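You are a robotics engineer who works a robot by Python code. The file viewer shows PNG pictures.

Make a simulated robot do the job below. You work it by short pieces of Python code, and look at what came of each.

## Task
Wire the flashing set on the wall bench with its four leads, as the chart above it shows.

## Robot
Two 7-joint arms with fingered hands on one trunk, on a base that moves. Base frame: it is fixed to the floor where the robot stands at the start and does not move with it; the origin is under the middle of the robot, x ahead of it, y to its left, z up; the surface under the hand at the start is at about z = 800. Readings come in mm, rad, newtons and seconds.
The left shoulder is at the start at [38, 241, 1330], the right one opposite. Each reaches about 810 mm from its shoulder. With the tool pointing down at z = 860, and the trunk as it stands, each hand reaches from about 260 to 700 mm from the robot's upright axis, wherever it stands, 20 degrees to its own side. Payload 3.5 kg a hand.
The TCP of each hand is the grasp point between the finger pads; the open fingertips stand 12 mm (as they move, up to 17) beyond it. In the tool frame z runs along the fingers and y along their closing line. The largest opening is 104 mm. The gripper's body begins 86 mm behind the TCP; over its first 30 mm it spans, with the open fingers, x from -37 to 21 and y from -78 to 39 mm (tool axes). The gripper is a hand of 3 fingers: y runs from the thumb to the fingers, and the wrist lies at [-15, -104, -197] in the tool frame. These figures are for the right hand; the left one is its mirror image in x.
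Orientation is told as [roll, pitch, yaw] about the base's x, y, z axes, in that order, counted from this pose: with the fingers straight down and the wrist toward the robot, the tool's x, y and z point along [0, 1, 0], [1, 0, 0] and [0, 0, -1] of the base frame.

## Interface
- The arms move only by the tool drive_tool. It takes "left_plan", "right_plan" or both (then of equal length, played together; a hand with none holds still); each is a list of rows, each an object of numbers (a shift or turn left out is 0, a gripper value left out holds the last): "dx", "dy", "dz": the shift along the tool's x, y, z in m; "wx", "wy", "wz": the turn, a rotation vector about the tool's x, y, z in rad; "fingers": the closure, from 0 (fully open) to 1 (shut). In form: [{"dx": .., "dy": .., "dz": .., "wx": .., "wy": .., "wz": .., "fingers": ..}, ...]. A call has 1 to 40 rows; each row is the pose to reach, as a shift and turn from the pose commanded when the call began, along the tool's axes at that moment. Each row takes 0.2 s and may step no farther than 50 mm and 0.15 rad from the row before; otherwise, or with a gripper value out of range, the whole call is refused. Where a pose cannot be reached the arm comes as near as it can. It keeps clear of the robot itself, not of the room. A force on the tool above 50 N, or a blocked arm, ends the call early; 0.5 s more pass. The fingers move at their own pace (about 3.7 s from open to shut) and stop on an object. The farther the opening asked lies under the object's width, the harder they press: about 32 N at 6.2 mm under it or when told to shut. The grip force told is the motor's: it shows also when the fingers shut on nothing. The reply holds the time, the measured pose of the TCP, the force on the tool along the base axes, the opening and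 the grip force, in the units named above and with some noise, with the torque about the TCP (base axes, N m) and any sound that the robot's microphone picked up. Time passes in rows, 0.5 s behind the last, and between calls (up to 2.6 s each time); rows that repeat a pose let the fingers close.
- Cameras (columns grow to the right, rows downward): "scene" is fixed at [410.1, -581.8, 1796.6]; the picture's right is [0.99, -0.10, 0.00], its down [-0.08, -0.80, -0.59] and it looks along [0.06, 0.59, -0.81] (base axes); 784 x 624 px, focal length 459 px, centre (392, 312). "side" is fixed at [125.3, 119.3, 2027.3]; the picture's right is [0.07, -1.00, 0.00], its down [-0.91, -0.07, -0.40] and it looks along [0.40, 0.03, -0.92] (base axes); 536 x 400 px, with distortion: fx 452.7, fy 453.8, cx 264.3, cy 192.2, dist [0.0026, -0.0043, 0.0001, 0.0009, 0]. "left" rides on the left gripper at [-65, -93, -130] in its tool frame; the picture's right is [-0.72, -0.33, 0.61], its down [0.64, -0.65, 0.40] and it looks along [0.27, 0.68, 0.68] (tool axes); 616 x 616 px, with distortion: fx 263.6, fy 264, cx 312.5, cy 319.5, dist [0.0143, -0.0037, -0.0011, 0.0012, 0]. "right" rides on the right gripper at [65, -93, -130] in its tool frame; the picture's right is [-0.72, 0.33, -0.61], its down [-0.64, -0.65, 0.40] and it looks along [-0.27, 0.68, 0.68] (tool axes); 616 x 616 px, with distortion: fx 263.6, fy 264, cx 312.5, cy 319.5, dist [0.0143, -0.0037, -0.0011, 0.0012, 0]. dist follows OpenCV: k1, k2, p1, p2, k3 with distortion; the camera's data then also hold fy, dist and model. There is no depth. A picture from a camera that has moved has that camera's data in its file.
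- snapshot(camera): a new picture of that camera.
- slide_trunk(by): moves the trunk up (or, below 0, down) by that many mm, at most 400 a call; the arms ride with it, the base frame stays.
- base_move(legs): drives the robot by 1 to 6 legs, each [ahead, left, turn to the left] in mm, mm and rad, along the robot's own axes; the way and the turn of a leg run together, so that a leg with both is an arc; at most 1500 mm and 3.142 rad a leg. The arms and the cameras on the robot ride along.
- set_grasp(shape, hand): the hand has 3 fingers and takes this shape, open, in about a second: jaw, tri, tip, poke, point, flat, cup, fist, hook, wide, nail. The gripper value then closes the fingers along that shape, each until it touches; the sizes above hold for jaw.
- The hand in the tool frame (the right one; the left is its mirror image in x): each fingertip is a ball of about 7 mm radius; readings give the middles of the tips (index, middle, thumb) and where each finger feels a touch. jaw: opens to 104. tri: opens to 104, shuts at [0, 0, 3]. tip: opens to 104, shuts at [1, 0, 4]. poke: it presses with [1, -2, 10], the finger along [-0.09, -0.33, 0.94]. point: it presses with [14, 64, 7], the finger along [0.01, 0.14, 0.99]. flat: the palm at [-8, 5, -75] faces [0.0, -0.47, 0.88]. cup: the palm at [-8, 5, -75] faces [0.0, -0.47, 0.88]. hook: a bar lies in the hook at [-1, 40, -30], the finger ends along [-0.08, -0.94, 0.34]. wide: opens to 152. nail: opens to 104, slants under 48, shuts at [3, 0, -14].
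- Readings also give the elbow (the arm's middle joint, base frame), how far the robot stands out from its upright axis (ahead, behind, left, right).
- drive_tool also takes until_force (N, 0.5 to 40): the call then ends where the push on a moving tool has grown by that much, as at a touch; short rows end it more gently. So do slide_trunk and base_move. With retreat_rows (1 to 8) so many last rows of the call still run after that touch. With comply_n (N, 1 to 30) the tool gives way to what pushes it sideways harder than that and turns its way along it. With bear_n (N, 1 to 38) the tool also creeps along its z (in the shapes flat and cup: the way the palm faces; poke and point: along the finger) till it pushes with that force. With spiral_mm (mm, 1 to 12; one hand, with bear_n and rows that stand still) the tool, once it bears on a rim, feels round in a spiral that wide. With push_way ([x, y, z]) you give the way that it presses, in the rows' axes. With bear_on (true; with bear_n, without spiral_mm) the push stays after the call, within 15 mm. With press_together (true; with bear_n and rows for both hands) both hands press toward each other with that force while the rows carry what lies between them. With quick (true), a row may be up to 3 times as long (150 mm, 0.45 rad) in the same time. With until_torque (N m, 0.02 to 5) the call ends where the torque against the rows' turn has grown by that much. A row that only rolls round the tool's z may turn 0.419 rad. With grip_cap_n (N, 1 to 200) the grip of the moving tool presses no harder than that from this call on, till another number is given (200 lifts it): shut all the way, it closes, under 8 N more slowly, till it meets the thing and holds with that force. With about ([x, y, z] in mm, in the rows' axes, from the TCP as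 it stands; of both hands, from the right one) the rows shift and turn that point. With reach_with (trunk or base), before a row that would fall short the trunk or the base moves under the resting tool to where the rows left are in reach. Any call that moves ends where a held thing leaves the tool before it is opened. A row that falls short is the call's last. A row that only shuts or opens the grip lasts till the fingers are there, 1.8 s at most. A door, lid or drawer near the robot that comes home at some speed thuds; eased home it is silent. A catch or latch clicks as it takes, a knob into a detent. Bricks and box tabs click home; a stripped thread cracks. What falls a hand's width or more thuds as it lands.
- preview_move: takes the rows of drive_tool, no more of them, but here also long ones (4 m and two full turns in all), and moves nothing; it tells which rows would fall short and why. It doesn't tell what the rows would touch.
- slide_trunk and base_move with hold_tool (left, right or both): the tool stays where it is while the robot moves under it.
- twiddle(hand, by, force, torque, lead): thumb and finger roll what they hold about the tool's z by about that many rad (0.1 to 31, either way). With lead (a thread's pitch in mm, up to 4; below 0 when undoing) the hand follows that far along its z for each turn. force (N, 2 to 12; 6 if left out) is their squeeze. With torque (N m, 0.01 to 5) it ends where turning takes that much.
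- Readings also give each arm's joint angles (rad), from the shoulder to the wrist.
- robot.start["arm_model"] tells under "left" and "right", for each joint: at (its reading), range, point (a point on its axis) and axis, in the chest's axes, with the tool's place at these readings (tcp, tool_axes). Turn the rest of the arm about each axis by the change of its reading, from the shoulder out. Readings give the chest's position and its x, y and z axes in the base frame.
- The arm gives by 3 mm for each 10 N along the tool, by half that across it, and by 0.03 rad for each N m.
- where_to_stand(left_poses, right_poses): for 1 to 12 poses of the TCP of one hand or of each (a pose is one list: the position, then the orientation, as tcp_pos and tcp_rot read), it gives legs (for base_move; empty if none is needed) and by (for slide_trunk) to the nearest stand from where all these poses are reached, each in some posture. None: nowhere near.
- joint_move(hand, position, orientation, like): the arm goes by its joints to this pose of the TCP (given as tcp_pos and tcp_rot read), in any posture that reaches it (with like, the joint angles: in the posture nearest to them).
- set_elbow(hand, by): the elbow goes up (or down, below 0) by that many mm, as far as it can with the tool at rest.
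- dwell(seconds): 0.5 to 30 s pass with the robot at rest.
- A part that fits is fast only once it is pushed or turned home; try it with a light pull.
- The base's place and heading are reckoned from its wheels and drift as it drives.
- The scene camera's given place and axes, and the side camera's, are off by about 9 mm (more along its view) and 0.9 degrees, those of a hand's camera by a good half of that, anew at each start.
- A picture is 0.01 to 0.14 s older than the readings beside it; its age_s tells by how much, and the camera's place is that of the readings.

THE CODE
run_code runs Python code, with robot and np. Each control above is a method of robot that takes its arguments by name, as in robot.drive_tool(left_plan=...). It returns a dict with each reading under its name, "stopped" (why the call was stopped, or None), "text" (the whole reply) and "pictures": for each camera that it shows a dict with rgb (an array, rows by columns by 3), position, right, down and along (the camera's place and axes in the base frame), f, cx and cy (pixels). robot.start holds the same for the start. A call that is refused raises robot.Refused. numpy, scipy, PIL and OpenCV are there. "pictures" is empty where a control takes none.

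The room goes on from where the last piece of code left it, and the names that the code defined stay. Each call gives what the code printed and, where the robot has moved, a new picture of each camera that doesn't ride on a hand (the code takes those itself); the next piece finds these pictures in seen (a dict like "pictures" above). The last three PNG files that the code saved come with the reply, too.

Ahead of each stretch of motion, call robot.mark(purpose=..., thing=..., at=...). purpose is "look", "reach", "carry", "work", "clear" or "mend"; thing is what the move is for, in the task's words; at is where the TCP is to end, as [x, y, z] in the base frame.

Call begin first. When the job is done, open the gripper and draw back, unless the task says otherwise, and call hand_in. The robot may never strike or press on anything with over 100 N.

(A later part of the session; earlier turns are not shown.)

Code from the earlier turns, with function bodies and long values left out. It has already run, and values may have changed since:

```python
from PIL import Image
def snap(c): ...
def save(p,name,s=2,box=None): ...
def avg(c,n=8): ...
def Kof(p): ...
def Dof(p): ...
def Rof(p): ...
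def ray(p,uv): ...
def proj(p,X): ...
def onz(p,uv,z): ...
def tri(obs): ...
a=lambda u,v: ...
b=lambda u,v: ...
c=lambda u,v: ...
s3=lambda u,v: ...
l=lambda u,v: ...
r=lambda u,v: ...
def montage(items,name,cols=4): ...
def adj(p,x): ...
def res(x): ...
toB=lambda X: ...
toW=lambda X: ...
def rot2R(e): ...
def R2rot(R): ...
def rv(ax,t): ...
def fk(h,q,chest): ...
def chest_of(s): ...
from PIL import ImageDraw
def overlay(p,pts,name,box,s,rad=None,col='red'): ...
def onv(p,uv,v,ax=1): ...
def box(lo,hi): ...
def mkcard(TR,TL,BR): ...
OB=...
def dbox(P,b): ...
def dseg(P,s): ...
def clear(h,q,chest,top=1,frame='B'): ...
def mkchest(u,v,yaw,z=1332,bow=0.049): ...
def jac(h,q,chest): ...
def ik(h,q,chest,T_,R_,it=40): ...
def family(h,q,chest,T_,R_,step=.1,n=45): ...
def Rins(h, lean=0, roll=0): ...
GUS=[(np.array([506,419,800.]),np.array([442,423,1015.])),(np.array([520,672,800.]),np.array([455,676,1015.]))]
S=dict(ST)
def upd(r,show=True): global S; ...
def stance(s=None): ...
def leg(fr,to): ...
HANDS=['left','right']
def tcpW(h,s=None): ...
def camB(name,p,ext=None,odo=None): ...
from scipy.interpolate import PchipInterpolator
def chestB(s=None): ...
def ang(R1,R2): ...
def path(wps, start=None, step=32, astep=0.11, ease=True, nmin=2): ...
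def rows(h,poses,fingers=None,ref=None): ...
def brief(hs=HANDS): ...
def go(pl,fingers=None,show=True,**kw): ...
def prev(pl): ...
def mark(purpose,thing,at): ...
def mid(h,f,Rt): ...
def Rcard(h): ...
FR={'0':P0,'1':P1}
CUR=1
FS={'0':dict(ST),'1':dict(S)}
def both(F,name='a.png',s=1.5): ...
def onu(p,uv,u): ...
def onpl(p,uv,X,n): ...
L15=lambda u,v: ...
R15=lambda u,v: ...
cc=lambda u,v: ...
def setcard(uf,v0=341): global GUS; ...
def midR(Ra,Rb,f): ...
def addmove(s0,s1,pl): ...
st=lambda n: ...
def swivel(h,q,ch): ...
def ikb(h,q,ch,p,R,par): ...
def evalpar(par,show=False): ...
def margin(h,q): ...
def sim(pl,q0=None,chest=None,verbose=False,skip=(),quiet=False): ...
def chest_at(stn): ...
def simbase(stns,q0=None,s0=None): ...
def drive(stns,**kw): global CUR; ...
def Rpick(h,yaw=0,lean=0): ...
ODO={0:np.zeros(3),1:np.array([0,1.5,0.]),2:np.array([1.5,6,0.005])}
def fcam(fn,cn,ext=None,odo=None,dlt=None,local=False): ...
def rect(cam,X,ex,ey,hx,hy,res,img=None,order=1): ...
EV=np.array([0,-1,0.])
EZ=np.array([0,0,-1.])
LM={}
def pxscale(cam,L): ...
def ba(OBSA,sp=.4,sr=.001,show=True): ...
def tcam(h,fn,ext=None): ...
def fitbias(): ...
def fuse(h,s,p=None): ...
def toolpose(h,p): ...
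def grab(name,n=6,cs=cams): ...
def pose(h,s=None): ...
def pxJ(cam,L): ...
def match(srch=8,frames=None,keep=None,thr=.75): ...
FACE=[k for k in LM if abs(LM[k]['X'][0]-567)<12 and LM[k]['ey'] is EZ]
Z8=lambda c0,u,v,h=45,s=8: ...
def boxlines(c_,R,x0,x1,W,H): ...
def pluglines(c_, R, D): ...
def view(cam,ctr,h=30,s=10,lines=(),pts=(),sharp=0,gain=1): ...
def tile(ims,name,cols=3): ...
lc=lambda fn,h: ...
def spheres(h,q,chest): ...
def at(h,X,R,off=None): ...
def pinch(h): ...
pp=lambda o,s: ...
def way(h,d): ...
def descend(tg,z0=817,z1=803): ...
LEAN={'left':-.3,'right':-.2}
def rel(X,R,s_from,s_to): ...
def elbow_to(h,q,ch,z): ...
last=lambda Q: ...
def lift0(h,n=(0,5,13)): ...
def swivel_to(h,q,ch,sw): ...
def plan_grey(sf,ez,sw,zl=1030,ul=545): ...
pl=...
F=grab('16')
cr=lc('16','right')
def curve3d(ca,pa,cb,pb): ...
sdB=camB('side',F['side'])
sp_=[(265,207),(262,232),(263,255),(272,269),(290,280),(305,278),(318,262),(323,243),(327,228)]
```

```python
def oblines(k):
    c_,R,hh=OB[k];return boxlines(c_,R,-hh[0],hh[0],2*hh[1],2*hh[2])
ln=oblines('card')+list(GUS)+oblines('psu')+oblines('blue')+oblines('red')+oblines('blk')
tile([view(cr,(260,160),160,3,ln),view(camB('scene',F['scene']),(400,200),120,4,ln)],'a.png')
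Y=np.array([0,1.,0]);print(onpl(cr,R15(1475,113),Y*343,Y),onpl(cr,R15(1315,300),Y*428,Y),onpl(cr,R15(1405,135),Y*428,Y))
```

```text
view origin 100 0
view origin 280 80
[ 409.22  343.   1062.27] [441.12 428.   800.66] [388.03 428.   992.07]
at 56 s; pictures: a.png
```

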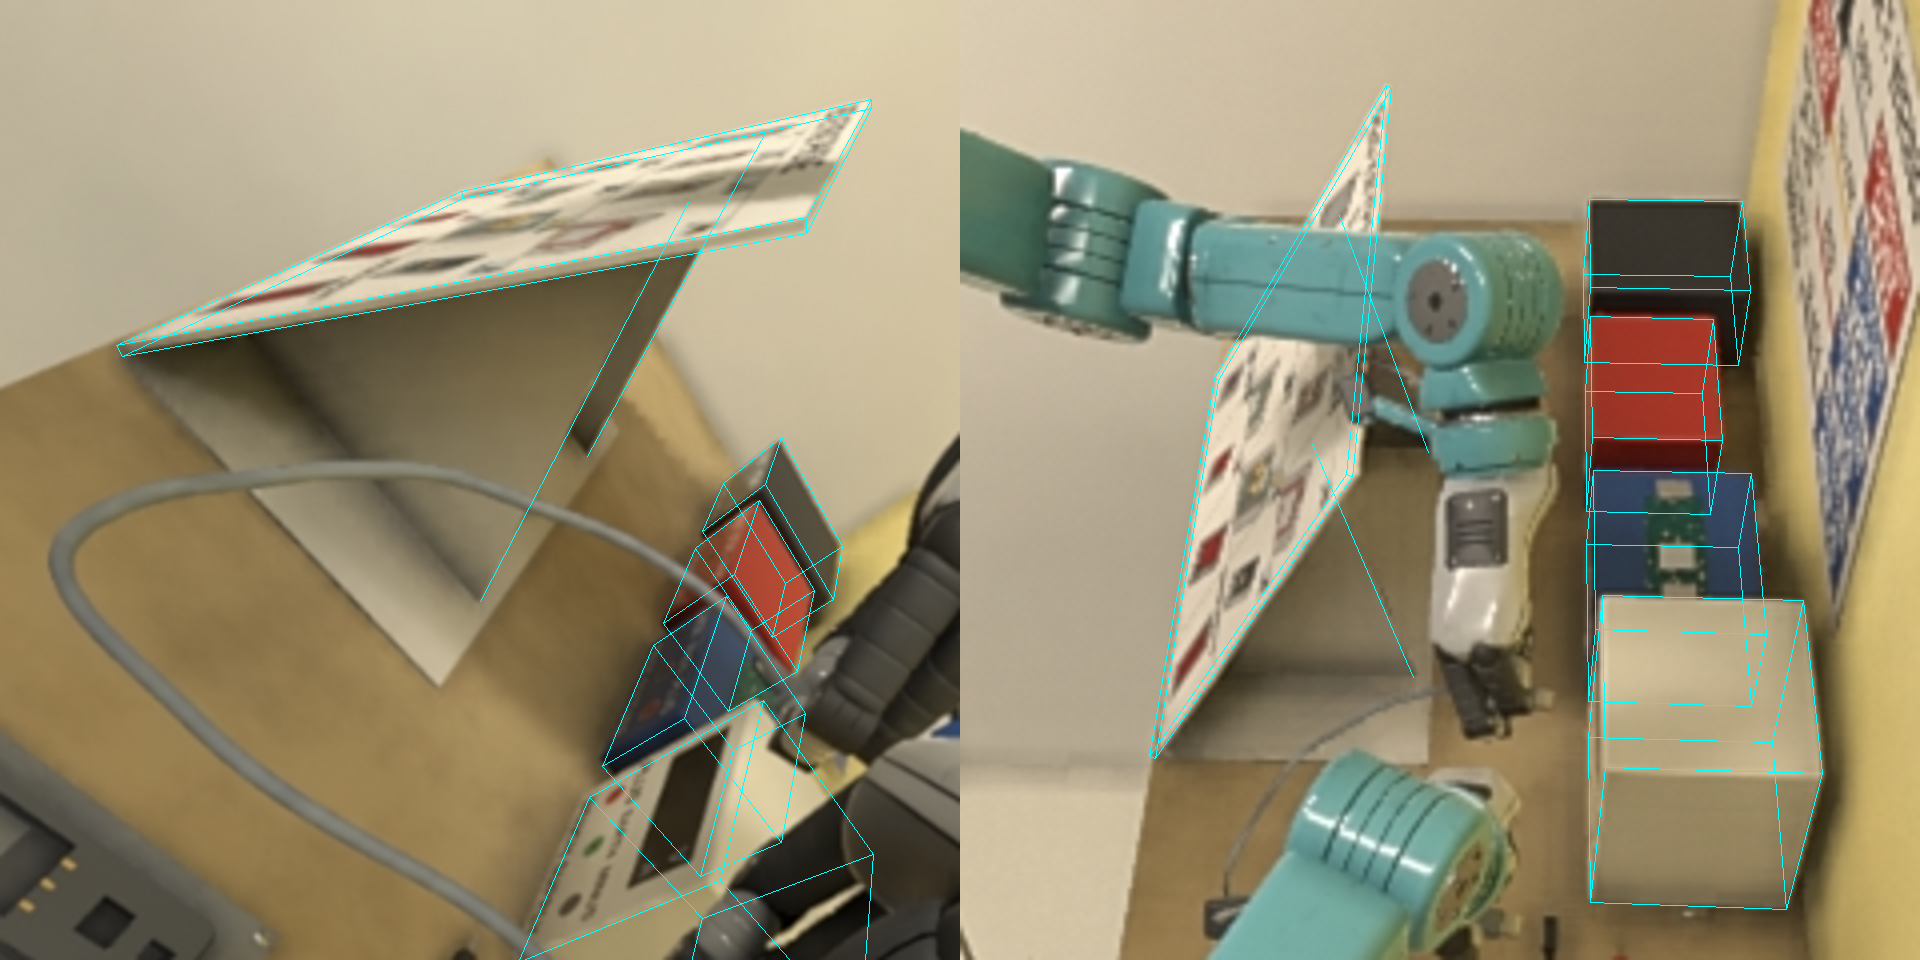

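```python
mark('carry','grey lead',[550,655,1005])
upd(robot.set_elbow(hand='right',by=130),False);brief(['right'])
stn=[[80,180,.03],[84,480,.15]];simbase(stn)
if toB(S['right_elbow'])[2]>1250:
    drive(stn);F=grab('17');both(F)
```

```text
t 57.0 stopped None stance [14.96 64.2   0.  ] chest z 1331.6
  | left_touch: [[-1.1, 6.9, -10.1], -, [-2.1, -9.3, -12.0]]
  | right_touch: [[0.5, 7.1, -9.0], -, [1.0, -9.2, -10.2]]
  | stops so far: 1
right pos [ 489.2    54.61 1005.89] rpy [-0.195, -0.004, 1.414] F [-0.73 -0.52 -1.  ] M [-0.02  0.02 -0.01] w 9.3 grip 18.4
   q [ 1.62  0.42 -2.01  1.64  1.46 -0.46 -0.19] elbow [ 337. -276. 1319.] tips [[2.4, 11.6, -14.0], [-8.4, -1.6, -57.6], [2.8, -15.9, -13.6]]
base path {'left': (np.float64(45.6), 'card', 'fore', 0, np.float64(1.0)), 'right': (np.float64(59.8), 'card', 'cam', 1, np.float64(0.71))}
t 60.4 stopped None stance [ 84.18 488.86   0.14] chest z 1330.4
  | left_touch: [[-1.5, 6.8, -10.2], -, [-1.8, -8.5, -12.0]]
  | right_touch: [[0.7, 6.6, -9.2], -, [0.9, -8.3, -10.2]]
  | stops so far: 1
left pos [ 553.35  687.93 1016.12] rpy [0.298, 0.001, -1.576] F [ 0.02 -0.1  -0.4 ] M [-0.    0.01 -0.03] w 10.9 grip 8.1
   q [ 0.75  0.52 -0.64  1.61  1.28 -1.37 -1.19] elbow [ 259.  894. 1138.] tips [[-3.7, 11.2, -13.8], [9.4, -1.8, -59.1], [-3.2, -15.3, -15.3]]
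right pos [ 556.41  542.94 1005.16] rpy [-0.193, -0.004, 1.557] F [-0.41 -0.57  0.  ] M [ 0.01  0.   -0.01] w 9.3 grip 17.9
   q [ 1.62  0.43 -2.    1.64  1.46 -0.47 -0.2 ] elbow [ 453.  195. 1317.] tips [[2.4, 11.6, -14.0], [-8.4, -1.6, -57.6], [2.8, -15.9, -13.6]]
at 60 s; pictures: scene, side, a.png
```

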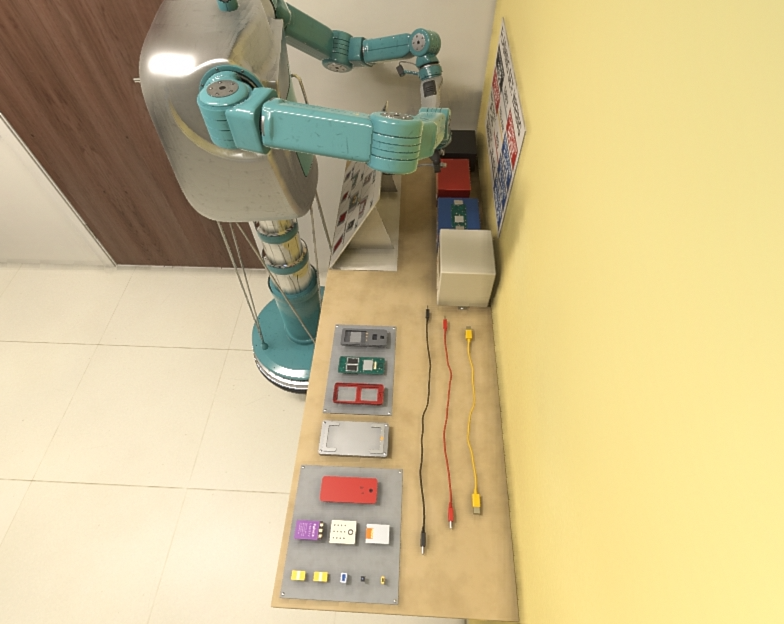

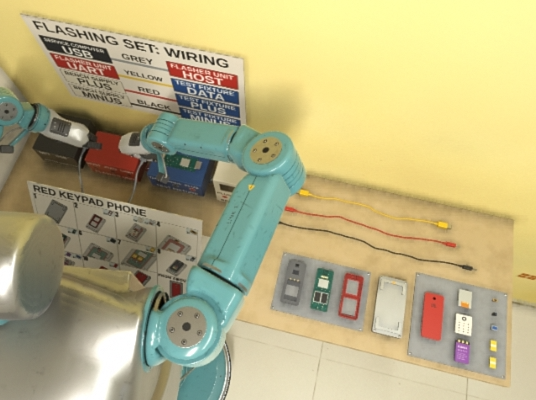

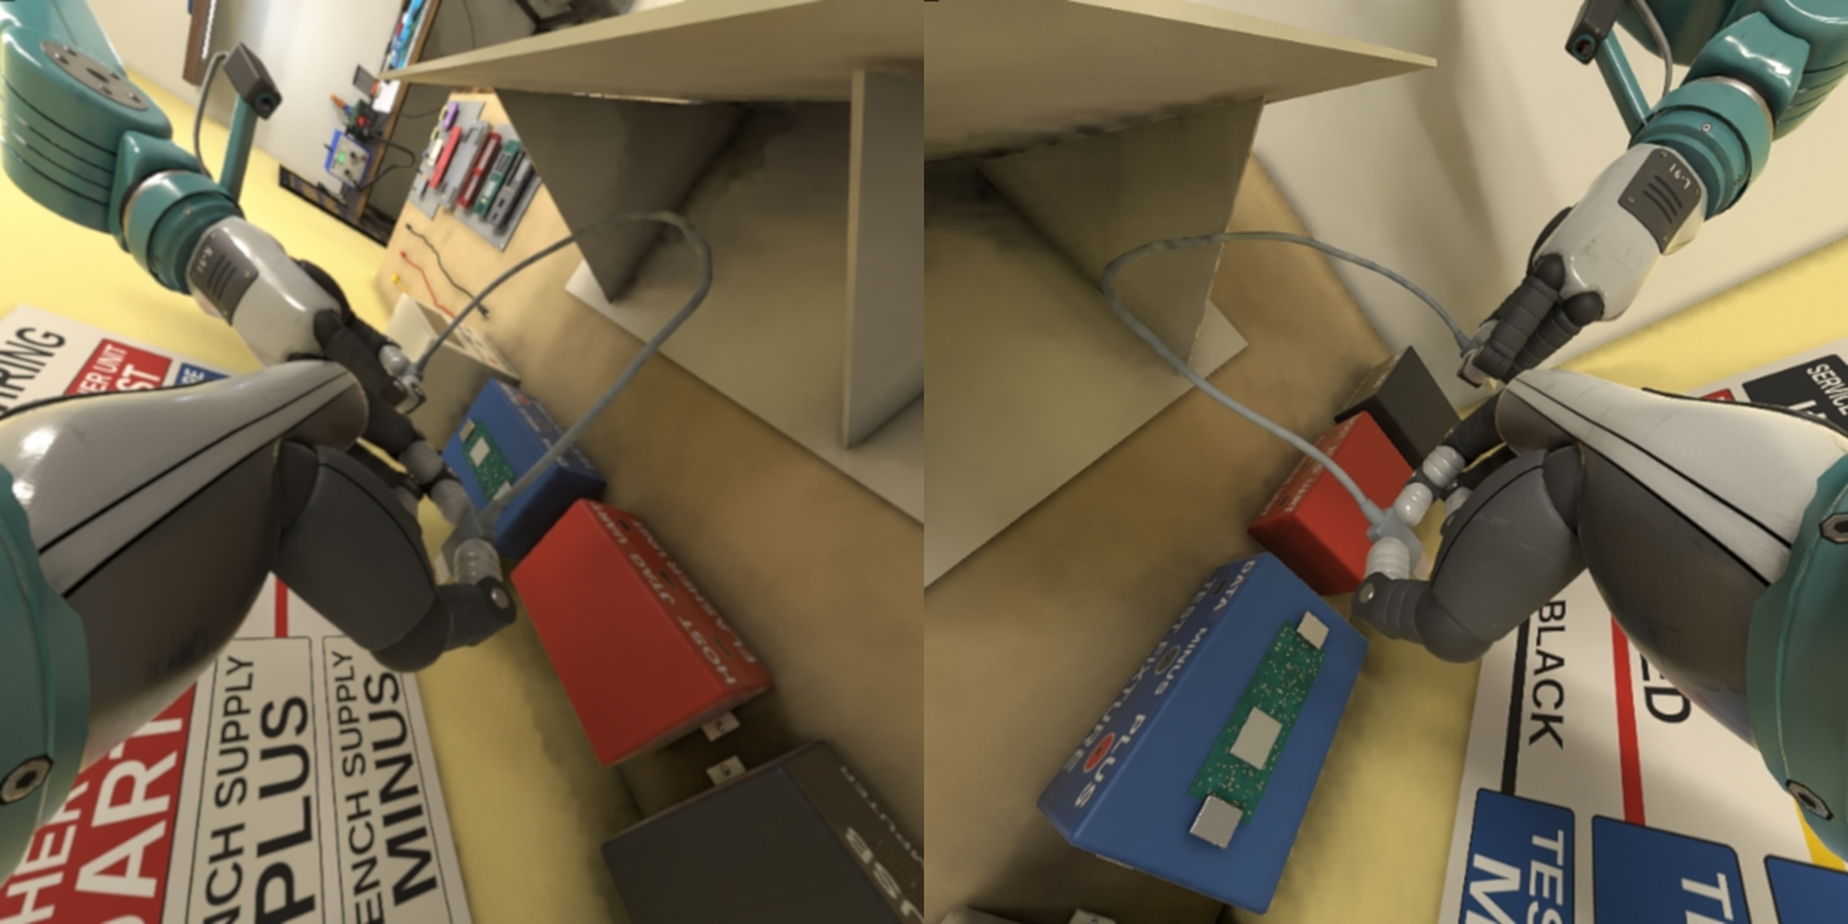

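```python
q=np.array(S['left_joint angles']);z0=fk('left',q,chestB())[2][3][2]
for sw in (30,20,10,5,0,-5):
    qq=swivel_to('left',q,chestB(),sw);print(sw,fk('left',qq,chestB())[2][3]-[0,0,z0],clear('left',qq,chestB()),margin('left',qq))
cr=lc('17','right');print('card TL',onz(cr,R15(1436,62),1063),'base',onz(cr,R15(1248,346),801))
dz=fk('left',swivel_to('left',q,chestB(),7),chestB())[2][3][2]-z0
upd(robot.set_elbow(hand='left',by=float(dz)),False);brief(['left']);print(swivel('left',S['left_joint angles'],chestB()))
simbase([[85,595,.15]])
```

```text
30 [256.59 852.14 -29.7 ] (np.float64(60.8), 'card', 'cam') (0.46, 6)
20 [256.94 824.   -42.6 ] (np.float64(49.8), 'card', 'fore') (0.35, 6)
10 [259.03 791.74 -51.42] (np.float64(35.1), 'card', 'fore') (0.24, 6)
5 [260.85 774.15 -53.82] (np.float64(28.8), 'card', 'fore') (0.19, 6)
0 [262.77 759.18 -54.59] (np.float64(25.2), 'card', 'fore') (0.15, 6)
-5 [265.35 742.03 -54.05] (np.float64(23.5), 'card', 'fore') (0.11, 6)
card TL [ 406.01  772.9  1063.  ] base [449.66 763.81 801.  ]
t 61.7 stopped None stance [ 84.14 489.06   0.14] chest z 1330.3
  | left_touch: [[1.0, 5.7, -9.5], -, [-3.3, -9.7, -11.7]]
  | right_touch: [[0.3, 7.6, -9.5], -, [0.6, -8.7, -10.0]]
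  | stops so far: 1
left pos [ 552.19  688.87 1016.14] rpy [0.297, -0.0, -1.576] F [-0.64  0.2  -0.2 ] M [-0.02 -0.01 -0.01] w 10.9 grip 8.0
   q [ 0.59  0.17 -0.18  1.61  0.92 -1.73 -1.37] elbow [ 260.  805. 1088.] tips [[-2.9, 10.7, -14.1], [9.4, -1.8, -59.1], [-3.2, -15.3, -14.5]]
14.348952322376482
base path {'left': (np.float64(25.0), 'lwall', 'elbow', 0, np.float64(1.0)), 'right': (np.float64(61.7), 'card', 'cam', 0, np.float64(0.0))}
at 62 s; pictures: scene, side
```

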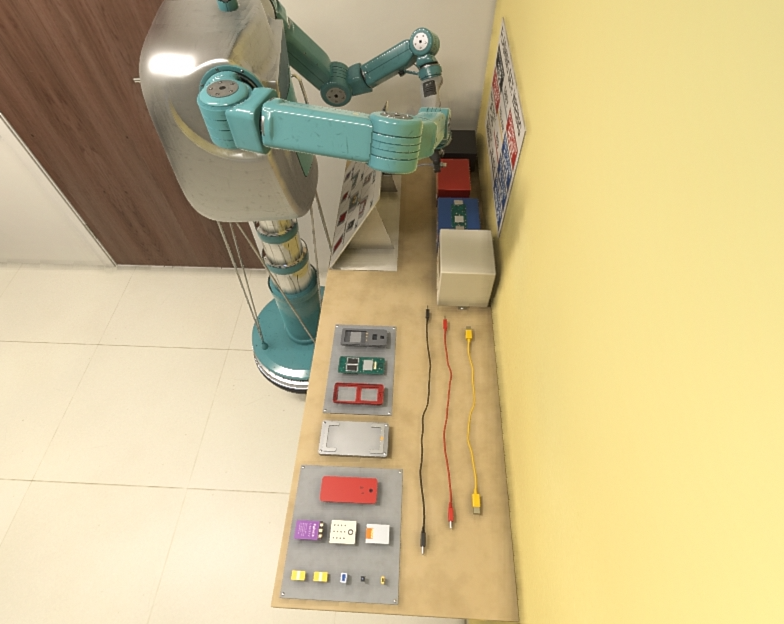

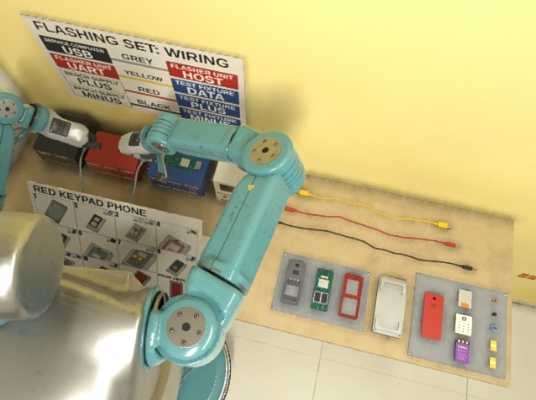

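```python
sf=[87,586,.15];ch=chest_at(sf);car={h:rel(*pose(h),stance(),sf) for h in HANDS}
p2=path({'left':[at('left',[545,810,920],Rins('left',-.3)),at('left',[535,828,842],Rins('left',-.3)),at('left',[550,828,842],Rins('left',-.3))],'right':[at('right',[555,670,950],Rins('right',-.2))]+[at('right',[550,685,910],Rins('right',-.2))]*2},start=car);q=last(sim(p2,None,ch))
p3=path({'left':[at('left',[520,828,880],Rins('left',-.3)),at('left',[530,825,990],rv([0,0,1],.3)@Rins('left',-.4))]},start=last(p2));q.update(last(sim(p3,q,ch)))
p4=path({'right':[at('right',[537,731,842],Rins('right',-.2)),at('right',[551,731,842],Rins('right',-.2))]},start=last(p2));sim(p4,q,ch)
drive([[87,584,.15]]);F=grab('18');both(F)
```

```text
left 9 rows, unreached 0 margin (0.3, 6, 0) dq 0.11 end q [ 0.53  0.17 -0.18  1.01  0.93 -1.31 -1.9 ] elbow [ 241.  900. 1077.] [(3.6, 'blk', 'mid', 8), (16.6, 'lwall', 'wrist', 7), (30.0, 'red', 'fing', 8), (35.8, 'table', 'ttip', 7)]
right 9 rows, unreached 0 margin (0.52, 3, 5) dq 0.06 end q [ 1.38  0.21 -2.05  1.31  1.39 -0.33 -0.24] elbow [ 451.  360. 1244.] [(34.4, 'red', 'ttip', 7), (35.9, 'card', 'cam', 3), (80.0, 'blue', 'thumb', 7), (86.3, 'blk', 'fing', 7)]
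arm-arm 45
left 7 rows, unreached 0 margin (0.5, 6, 6) dq 0.17 end q [ 0.34  0.21 -0.1   1.81  0.76 -1.51 -1.28] elbow [ 190.  905. 1054.] [(13.0, 'blk', 'mid', 0), (16.6, 'lwall', 'wrist', 0), (36.8, 'red', 'fing', 0), (43.8, 'table', 'ttip', 0)]
arm-arm 50
right 6 rows, unreached 0 margin (0.38, 2, 5) dq 0.13 end q [ 1.13 -0.02 -1.93  0.84  1.68 -0.35 -0.72] elbow [ 413.  426. 1179.] [(0.0, 'red', 'mid2', 5), (26.3, 'blk', 'fing', 5), (35.8, 'table', 'ttip', 4), (39.0, 'card', 'fore', 4)]
arm-arm 77
t 63.6 stopped None stance [ 91.1  586.51   0.15] chest z 1331.5
  | left_touch: [[-0.1, 5.2, -10.0], -, [-2.4, -10.0, -13.2]]
  | right_touch: [[0.0, 7.0, -9.3], -, [0.6, -8.8, -9.4]]
  | stops so far: 1
left pos [ 554.18  790.43 1017.1 ] rpy [0.298, 0.0, -1.566] F [ 0.68  0.21 -1.  ] M [0.01 0.03 0.02] w 10.9 grip 8.2
   q [ 0.6   0.17 -0.18  1.61  0.92 -1.73 -1.37] elbow [ 258.  901. 1086.] tips [[-2.9, 10.7, -14.1], [9.4, -1.8, -59.1], [-3.2, -15.3, -14.5]]
right pos [ 558.64  644.39 1005.45] rpy [-0.193, -0.003, 1.565] F [ 0.66  0.31 -0.3 ] M [ 0.01 -0.04  0.02] w 9.7 grip 17.6
   q [ 1.62  0.43 -2.    1.64  1.46 -0.47 -0.2 ] elbow [ 458.  297. 1315.] tips [[3.9, 11.9, -13.1], [-8.4, -1.6, -57.6], [2.8, -15.9, -13.6]]
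at 64 s; pictures: scene, side, a.png
```

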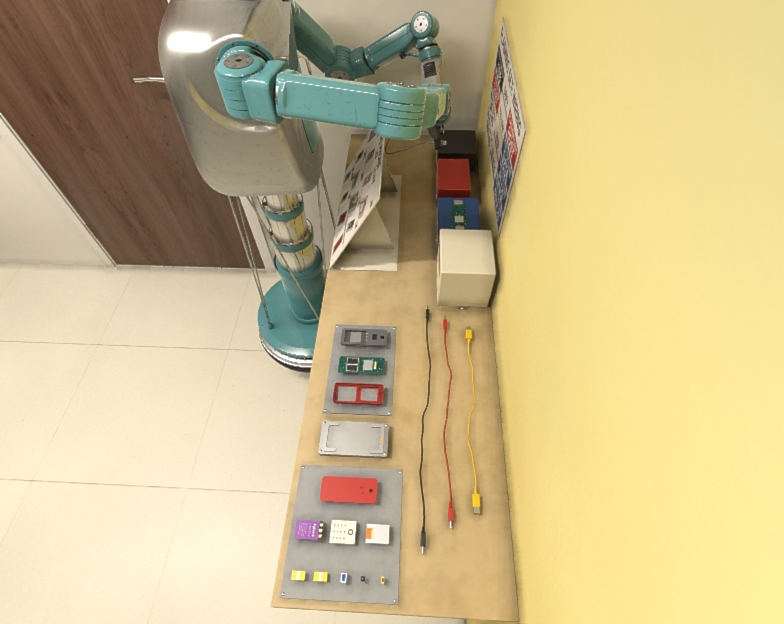

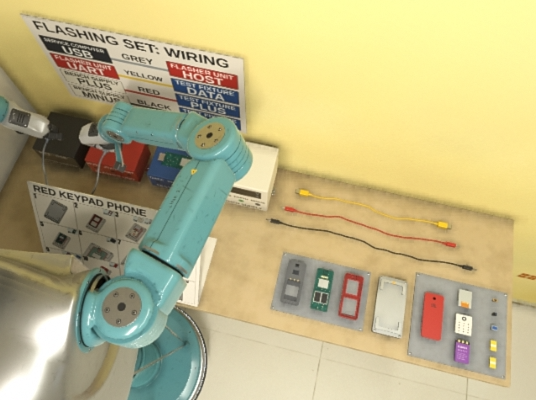

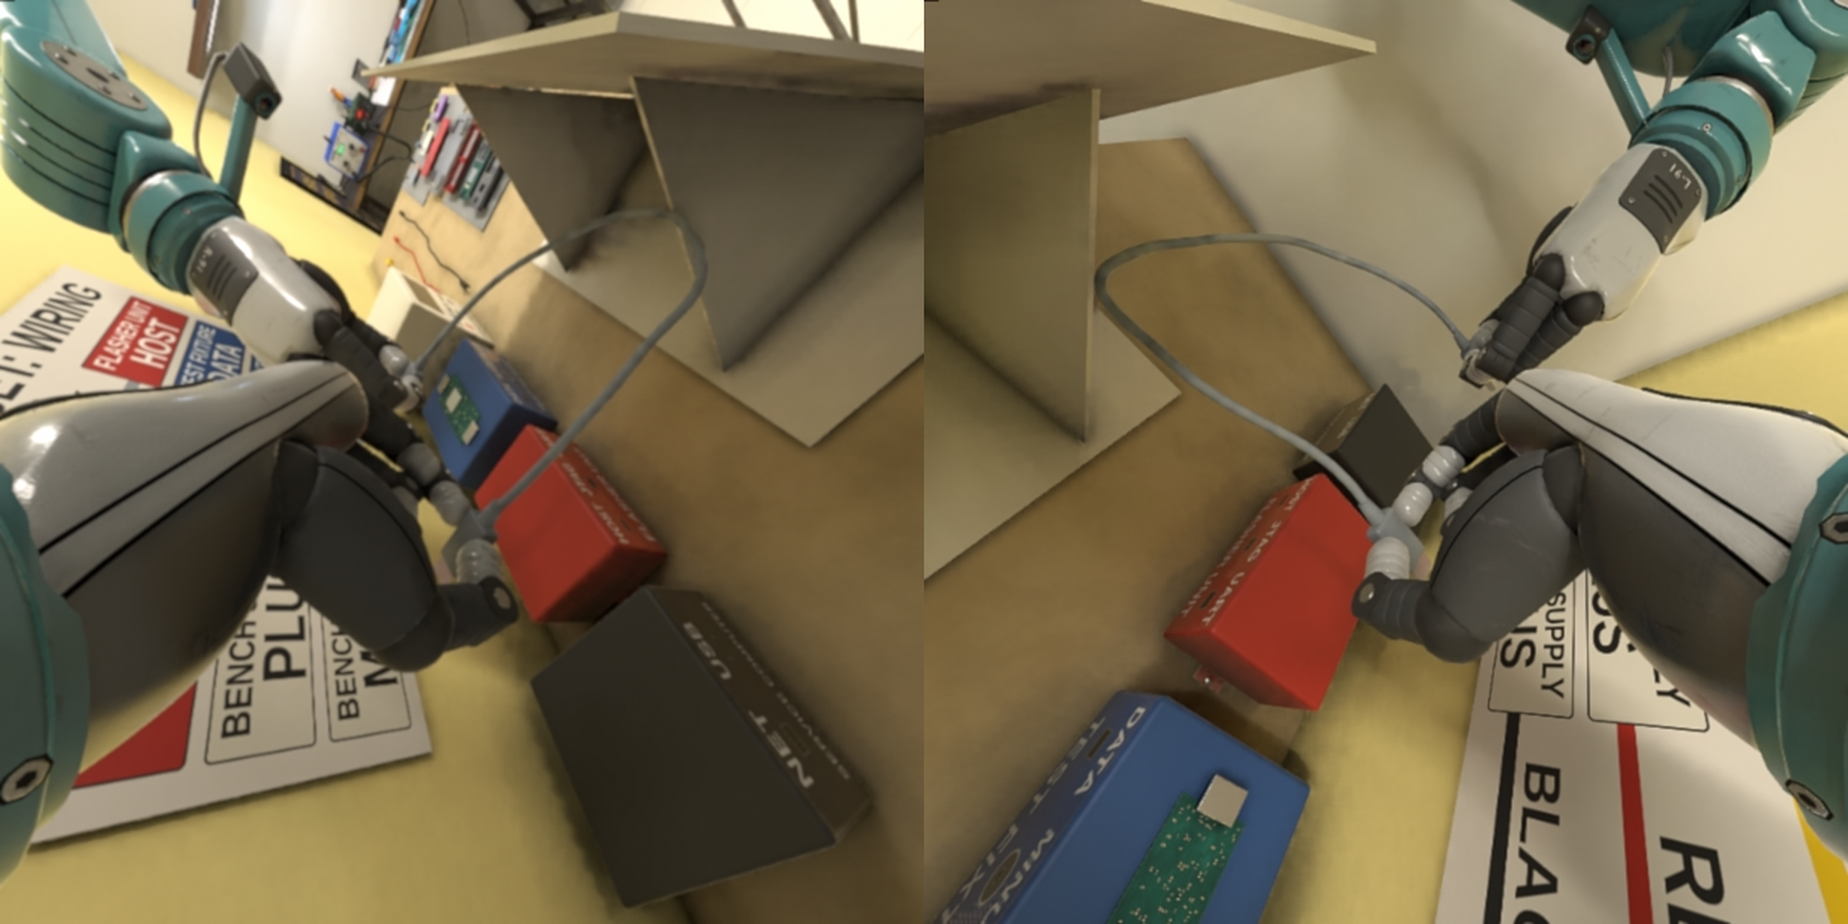

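```python
fitbias()
for fn in FR:
    for h in HANDS: FR[fn][h]['tool']=fuse(h,FS[fn],FR[fn][h])
ODO[3]=np.array([0,4,.009]);ODO[4]=np.array([0,-2,.008]);ODO[5]=np.array([0,-2,.008])
OA=match(10);ba(OA,.5,.001,show=False);OA=match(4);cnt=ba(OA,.5,.001,show=('17','18','12','16'))
SOCK=['pMINUS','pPLUS','bPLUS','bMINUS','DATA','UART','JTAG','HOST','USB','NET']
def loc(X,stop=None):
    o=ODO[CUR if stop is None else stop];c0=np.array([500,200,0.]);return rv([0,0,1],-o[2])@(np.array(X)-c0-[o[0],o[1],0])+c0
for k in SOCK: print(k,cnt[k],LM[k]['X'],loc(LM[k]['X']),cnt['lab'+k],LM['lab'+k]['X'])
pl=path({'left':[at('left',[548,812,950],Rins('left',-.3)),at('left',[528,826,880],Rins('left',-.3))],'right':[at('right',[558,678,970],Rins('right',-.2)),at('right',[552,695,925],Rins('right',-.2))]},step=22);sim(pl)
mark('carry','grey lead',pl['left'][-1][0])
go(pl);F=grab('19',10);both(F)
```

```text
left [ -64.37  -93.39 -129.62    1.12   -0.95    0.22] [1.02 0.86 0.73 1.31 1.2  0.98] [ 0.15  0.2  -0.21 -0.3   0.53  0.29] [0.92 0.73 0.75 1.25 1.18 1.05]
right [  65.3   -93.41 -128.59   -1.76    0.49   -0.18] [1.05 0.71 0.72 1.31 1.   0.79] [ 0.02 -0.04  0.03 -0.53  0.17 -0.14] [0.66 0.87 0.74 1.82 1.18 0.79]
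n 278 median 0.056 >1px 7
left [ 4.83 -1.89  0.02] [ 0.12 -0.13 -0.31] +- [0.31 0.31 0.51] [0.04 0.04 0.06]
right [-1.96 -6.94 -2.46] [-0.26 -0.54 -0.16] +- [0.38 0.4  0.56] [0.05 0.04 0.06]
{0: [0.0, 0.0, 0.0], 1: [-0.1, -0.5, 5.9], 2: [-0.2, 4.2, 8.5], 3: [0.5, 4.0, 8.0], 4: [1.9, -1.7, 9.0], 5: [1.5, -3.3, 7.6]}
n 289 median 0.056 >1px 1
left [ 4.86 -1.91  0.33] [ 0.11 -0.15 -0.32] +- [0.31 0.31 0.54] [0.04 0.04 0.06]
right [-1.81 -6.9  -2.29] [-0.27 -0.57 -0.16] +- [0.37 0.4  0.57] [0.05 0.04 0.06]
{0: [0.0, 0.0, 0.0], 1: [-0.2, -0.8, 6.1], 2: [0.0, 4.5, 8.4], 3: [0.5, 3.9, 7.8], 4: [1.7, -1.8, 9.7], 5: [1.9, -4.3, 10.0]}
('16', 'right') 19 0.05 [-0.01 -0.16  0.11] [-0.59 -0.27  0.28]
('18', 'left') 14 0.06 [-0.08 -0.54 -0.47] [0.11 0.54 0.08]
('17', 'right') 5 0.05 [ 0.15  0.01 -0.34] [-0.06  0.01  0.07]
('18', 'right') 9 0.08 [ 0.08  0.54 -0.23] [ 0.15 -0.11 -0.13]
('17', 'left') 12 0.07 [-0.15 -0.01  0.44] [ 0.2  -0.16 -0.14]
('12', 'left') 10 0.07 [ 0.16  0.02 -0.07] [-0.13 -0.12 -0.37]
('16', 'left') 9 0.08 [0.37 0.46 0.14] [ 0.55 -0.39 -0.54]
pMINUS 13 [562.58 251.73 841.39] [561.19 255.4  841.39] 13 [562.6  251.72 862.11]
pPLUS 7 [562.55 347.61 841.25] [562.12 351.27 841.25] 6 [562.62 347.6  861.91]
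bPLUS 1 [569.5 443.  836. ] [570.02 446.59 836.  ] 1 [569.5 443.  857. ]
bMINUS 2 [569.56 493.99 836.09] [570.59 497.58 836.09] 2 [569.57 494.03 857.15]
DATA 5 [562.08 542.89 862.46] [563.6  546.56 862.46] 1 [569.5 545.  857. ]
UART 6 [561.83 624.04 862.38] [564.16 627.7  862.38] 3 [567.77 629.14 866.67]
JTAG 7 [561.5  683.36 839.85] [564.42 687.02 839.85] 2 [576.58 677.83 841.18]
HOST 4 [561.58 737.15 848.05] [565.03 740.81 848.05] 4 [561.96 737.1  867.82]
USB 3 [561.65 829.27 843.68] [566.02 832.92 843.68] 3 [561.55 830.75 858.53]
NET 3 [561.42 877.83 843.72] [566.28 881.49 843.72] 3 [561.55 881.17 857.84]
left 10 rows, unreached 0 margin (0.29, 6, 0) dq 0.05 end q [ 0.42  0.22 -0.17  1.31  0.93 -1.43 -1.75] elbow [ 212.  909. 1065.] [(18.6, 'lwall', 'wrist', 9), (33.1, 'blk', 'mid', 9), (50.0, 'red', 'dip', 8), (73.8, 'table', 'ttip', 9)]
right 10 rows, unreached 0 margin (0.53, 3, 7) dq 0.05 end q [ 1.4   0.19 -2.04  1.32  1.4  -0.36 -0.23] elbow [ 454.  365. 1253.] [(37.4, 'card', 'cam', 6), (47.5, 'red', 'ttip', 9), (87.7, 'blk', 'dip', 9), (95.9, 'blue', 'thumb', 9)]
arm-arm 41
t 66.0 stopped None stance [ 91.07 586.71   0.15] chest z 1331.3
  | left_touch: [[0.7, 5.9, -9.8], -, [-1.9, -10.3, -11.4]]
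  | right_touch: [[0.3, 6.9, -8.4], -, [1.3, -9.2, -11.1]]
  | left joints allow a turn about the tool's z of: [2.793, -1.047]
  | right joints allow a turn about the tool's z of: [0.0, 0.0]
  | stops so far: 1
left pos [535.36 825.61 866.48] rpy [0.298, -0.0, -1.567] F [0.18 0.13 0.2 ] M [ 0.02  0.   -0.01] w 11.0 grip 8.3
   q [ 0.43  0.26 -0.23  1.31  0.98 -1.38 -1.71] elbow [ 215.  921. 1066.] tips [[-3.9, 12.0, -14.3], [9.4, -1.8, -59.1], [-3.5, -15.4, -14.4]]
right pos [557.99 696.4  910.33] rpy [-0.2, -0.002, 1.566] F [-0.89  0.46 -0.9 ] M [ 0.02  0.03 -0.01] w 9.8 grip 17.5
   q [ 1.4   0.19 -2.04  1.31  1.4  -0.36 -0.22] elbow [ 453.  367. 1250.] tips [[3.9, 11.9, -13.1], [-8.4, -1.6, -57.6], [2.8, -15.9, -13.6]]
at 66 s; pictures: scene, side, a.png
```

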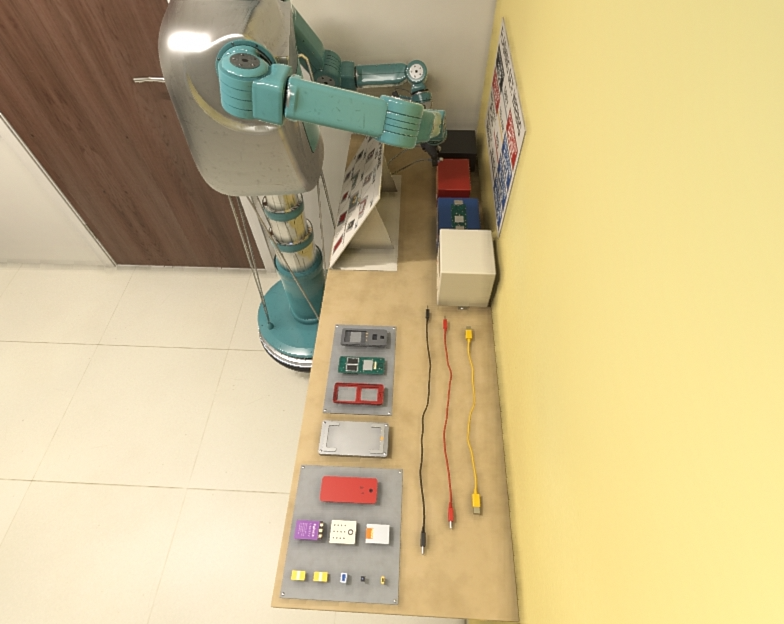

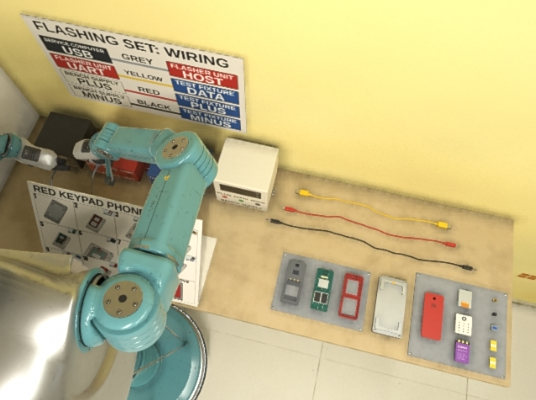

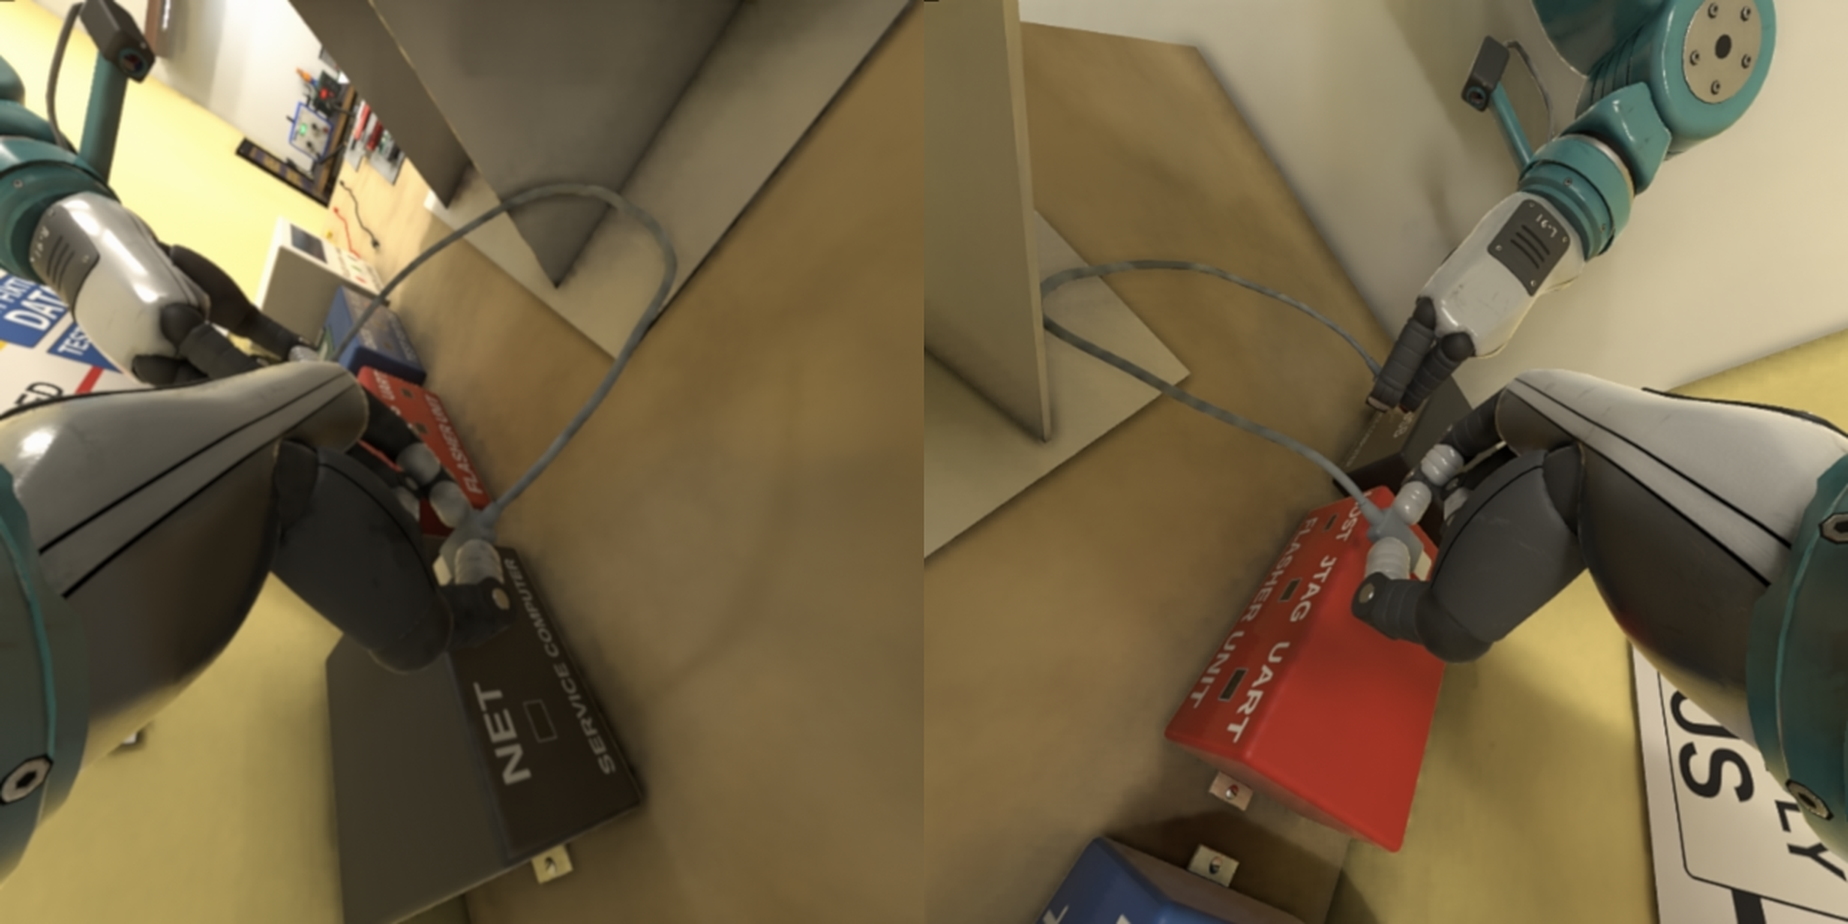

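```python
UF=562
for k in FACE:
    if k in ('bPLUS','bMINUS','DATA','UART','JTAG','HOST','USB','NET') or k[3:] in ('bPLUS','bMINUS','DATA','UART','JTAG','HOST','USB','NET') or (k.startswith('nm') and int(k[2:])>400):
        v=int(k[2:]) if k.startswith('nm') else dict(bPLUS=441,bMINUS=492,DATA=544,UART=633,JTAG=683,HOST=732,USB=829,NET=878)[k[3:] if k.startswith('lab') else k]
        LM[k]['X']=np.array([UF,v,817.5 if k.startswith('nm') else 862 if k.startswith('lab') else 841.]);LM[k].pop('ref',None)
OA=match(5);ba(OA,.5,.001,show=False);OA=match(3);cnt=ba(OA,.5,.001,show=('18','19'))
for k in FACE: print(k,cnt[k],LM[k]['X'],end='; ')
def ortho(fn,h,v0,v1,u=None,res=.2,gain=1,local=False):
    cam=fcam(fn,h,local=local);im=rect(cam,[UF if u is None else u,(v0+v1)/2,838],EV,EZ,(v1-v0)/2,44,res,order=3)
    im=Image.fromarray(np.clip(im.astype(float)*gain,0,255).astype(np.uint8));d=ImageDraw.Draw(im)
    for v in range(int(np.ceil(v0/10)*10),v1,10): d.line([((v1-v)/res,0),((v1-v)/res,8)],fill='cyan');d.text(((v1-v)/res-8,9),str(v),fill='cyan')
    for z in range(800,881,10): d.line([(0,(882-z)/res),(8,(882-z)/res)],fill='cyan');d.text((10,(882-z)/res-5),str(z),fill='cyan')
    return np.array(im)
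tile([ortho('4','left',780,930,gain=2),ortho('19','left',780,930,gain=2),ortho('19','right',610,760),ortho('2','left',610,760,gain=1.4),ortho('4','right',225,375),ortho('3','left',780,930,gain=2)],'a.png',2)
```

```text
n 359 median 0.063 >1px 0
left [ 4.88 -1.95  0.17] [ 0.12 -0.15 -0.32] +- [0.29 0.29 0.5 ] [0.03 0.03 0.06]
right [-1.72 -7.01 -2.37] [-0.27 -0.57 -0.16] +- [0.34 0.37 0.53] [0.04 0.04 0.05]
{0: [0.0, 0.0, 0.0], 1: [-0.2, -0.9, 5.8], 2: [0.1, 4.3, 8.7], 3: [0.4, 3.9, 7.9], 4: [1.5, -2.0, 9.3], 5: [1.2, -4.0, 9.1]}
n 358 median 0.065 >1px 0
left [ 4.87 -1.97  0.18] [ 0.12 -0.15 -0.34] +- [0.29 0.29 0.5 ] [0.03 0.03 0.06]
right [-1.7  -7.02 -2.38] [-0.27 -0.58 -0.17] +- [0.34 0.37 0.54] [0.04 0.04 0.05]
{0: [0.0, 0.0, 0.0], 1: [-0.3, -0.9, 5.9], 2: [0.1, 4.3, 8.8], 3: [0.4, 3.9, 7.8], 4: [1.3, -2.0, 9.4], 5: [1.0, -4.0, 8.9]}
('18', 'left') 18 0.05 [ 0.2  -0.98 -0.52] [-0.03  0.42  0.24]
('19', 'left') 4 0.17 [-0.02  0.58 -0.63] [0.35 0.32 0.23]
('18', 'right') 11 0.16 [ 0.3   0.12 -0.1 ] [ 0.39 -0.37 -0.46]
('19', 'right') 7 0.1 [-0.48  0.27 -0.04] [0.11 0.01 0.04]
labpPLUS 6 [562.33 347.53 862.19]; pPLUS 7 [562.26 347.53 841.54]; labEARTH 12 [562.31 299.55 862.33]; EARTH 12 [562.37 299.43 841.45]; labpMINUS 13 [562.36 251.7  862.36]; pMINUS 13 [562.33 251.71 841.65]; labbPLUS 5 [561.76 440.79 862.32]; bPLUS 1 [562. 441. 841.]; labbMINUS 4 [561.61 491.69 862.44]; bMINUS 4 [561.6  491.59 841.44]; labDATA 6 [561.69 543.72 861.9 ]; DATA 7 [561.03 543.81 842.26]; labUART 8 [561.41 632.82 862.4 ]; UART 9 [561.24 633.58 840.3 ]; labJTAG 9 [561.61 684.04 860.79]; JTAG 8 [561.18 683.79 840.26]; labHOST 8 [561.42 732.04 862.54]; HOST 7 [560.9  732.48 842.21]; labUSB 7 [561.23 828.88 863.11]; USB 2 [561.29 828.82 842.15]; labNET 3 [561.26 877.71 863.03]; NET 2 [561.04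 877.64 842.31]; nm275 8 [562.32 274.45 817.9 ]; nm325 9 [562.25 323.94 818.01]; nm470 5 [561.75 469.94 817.73]; nm515 7 [561.59 514.74 817.74]; nm660 9 [561.69 660.89 816.12]; nm710 9 [561.47 710.14 817.93]; nm835 3 [561.21 834.86 818.83]; nm880 2 [561.28 879.73 818.69]; VA 10 [562.35 249.59 906.71]; disp 5 [562.51 353.32 906.47];
at 66 s; pictures: a.png
```

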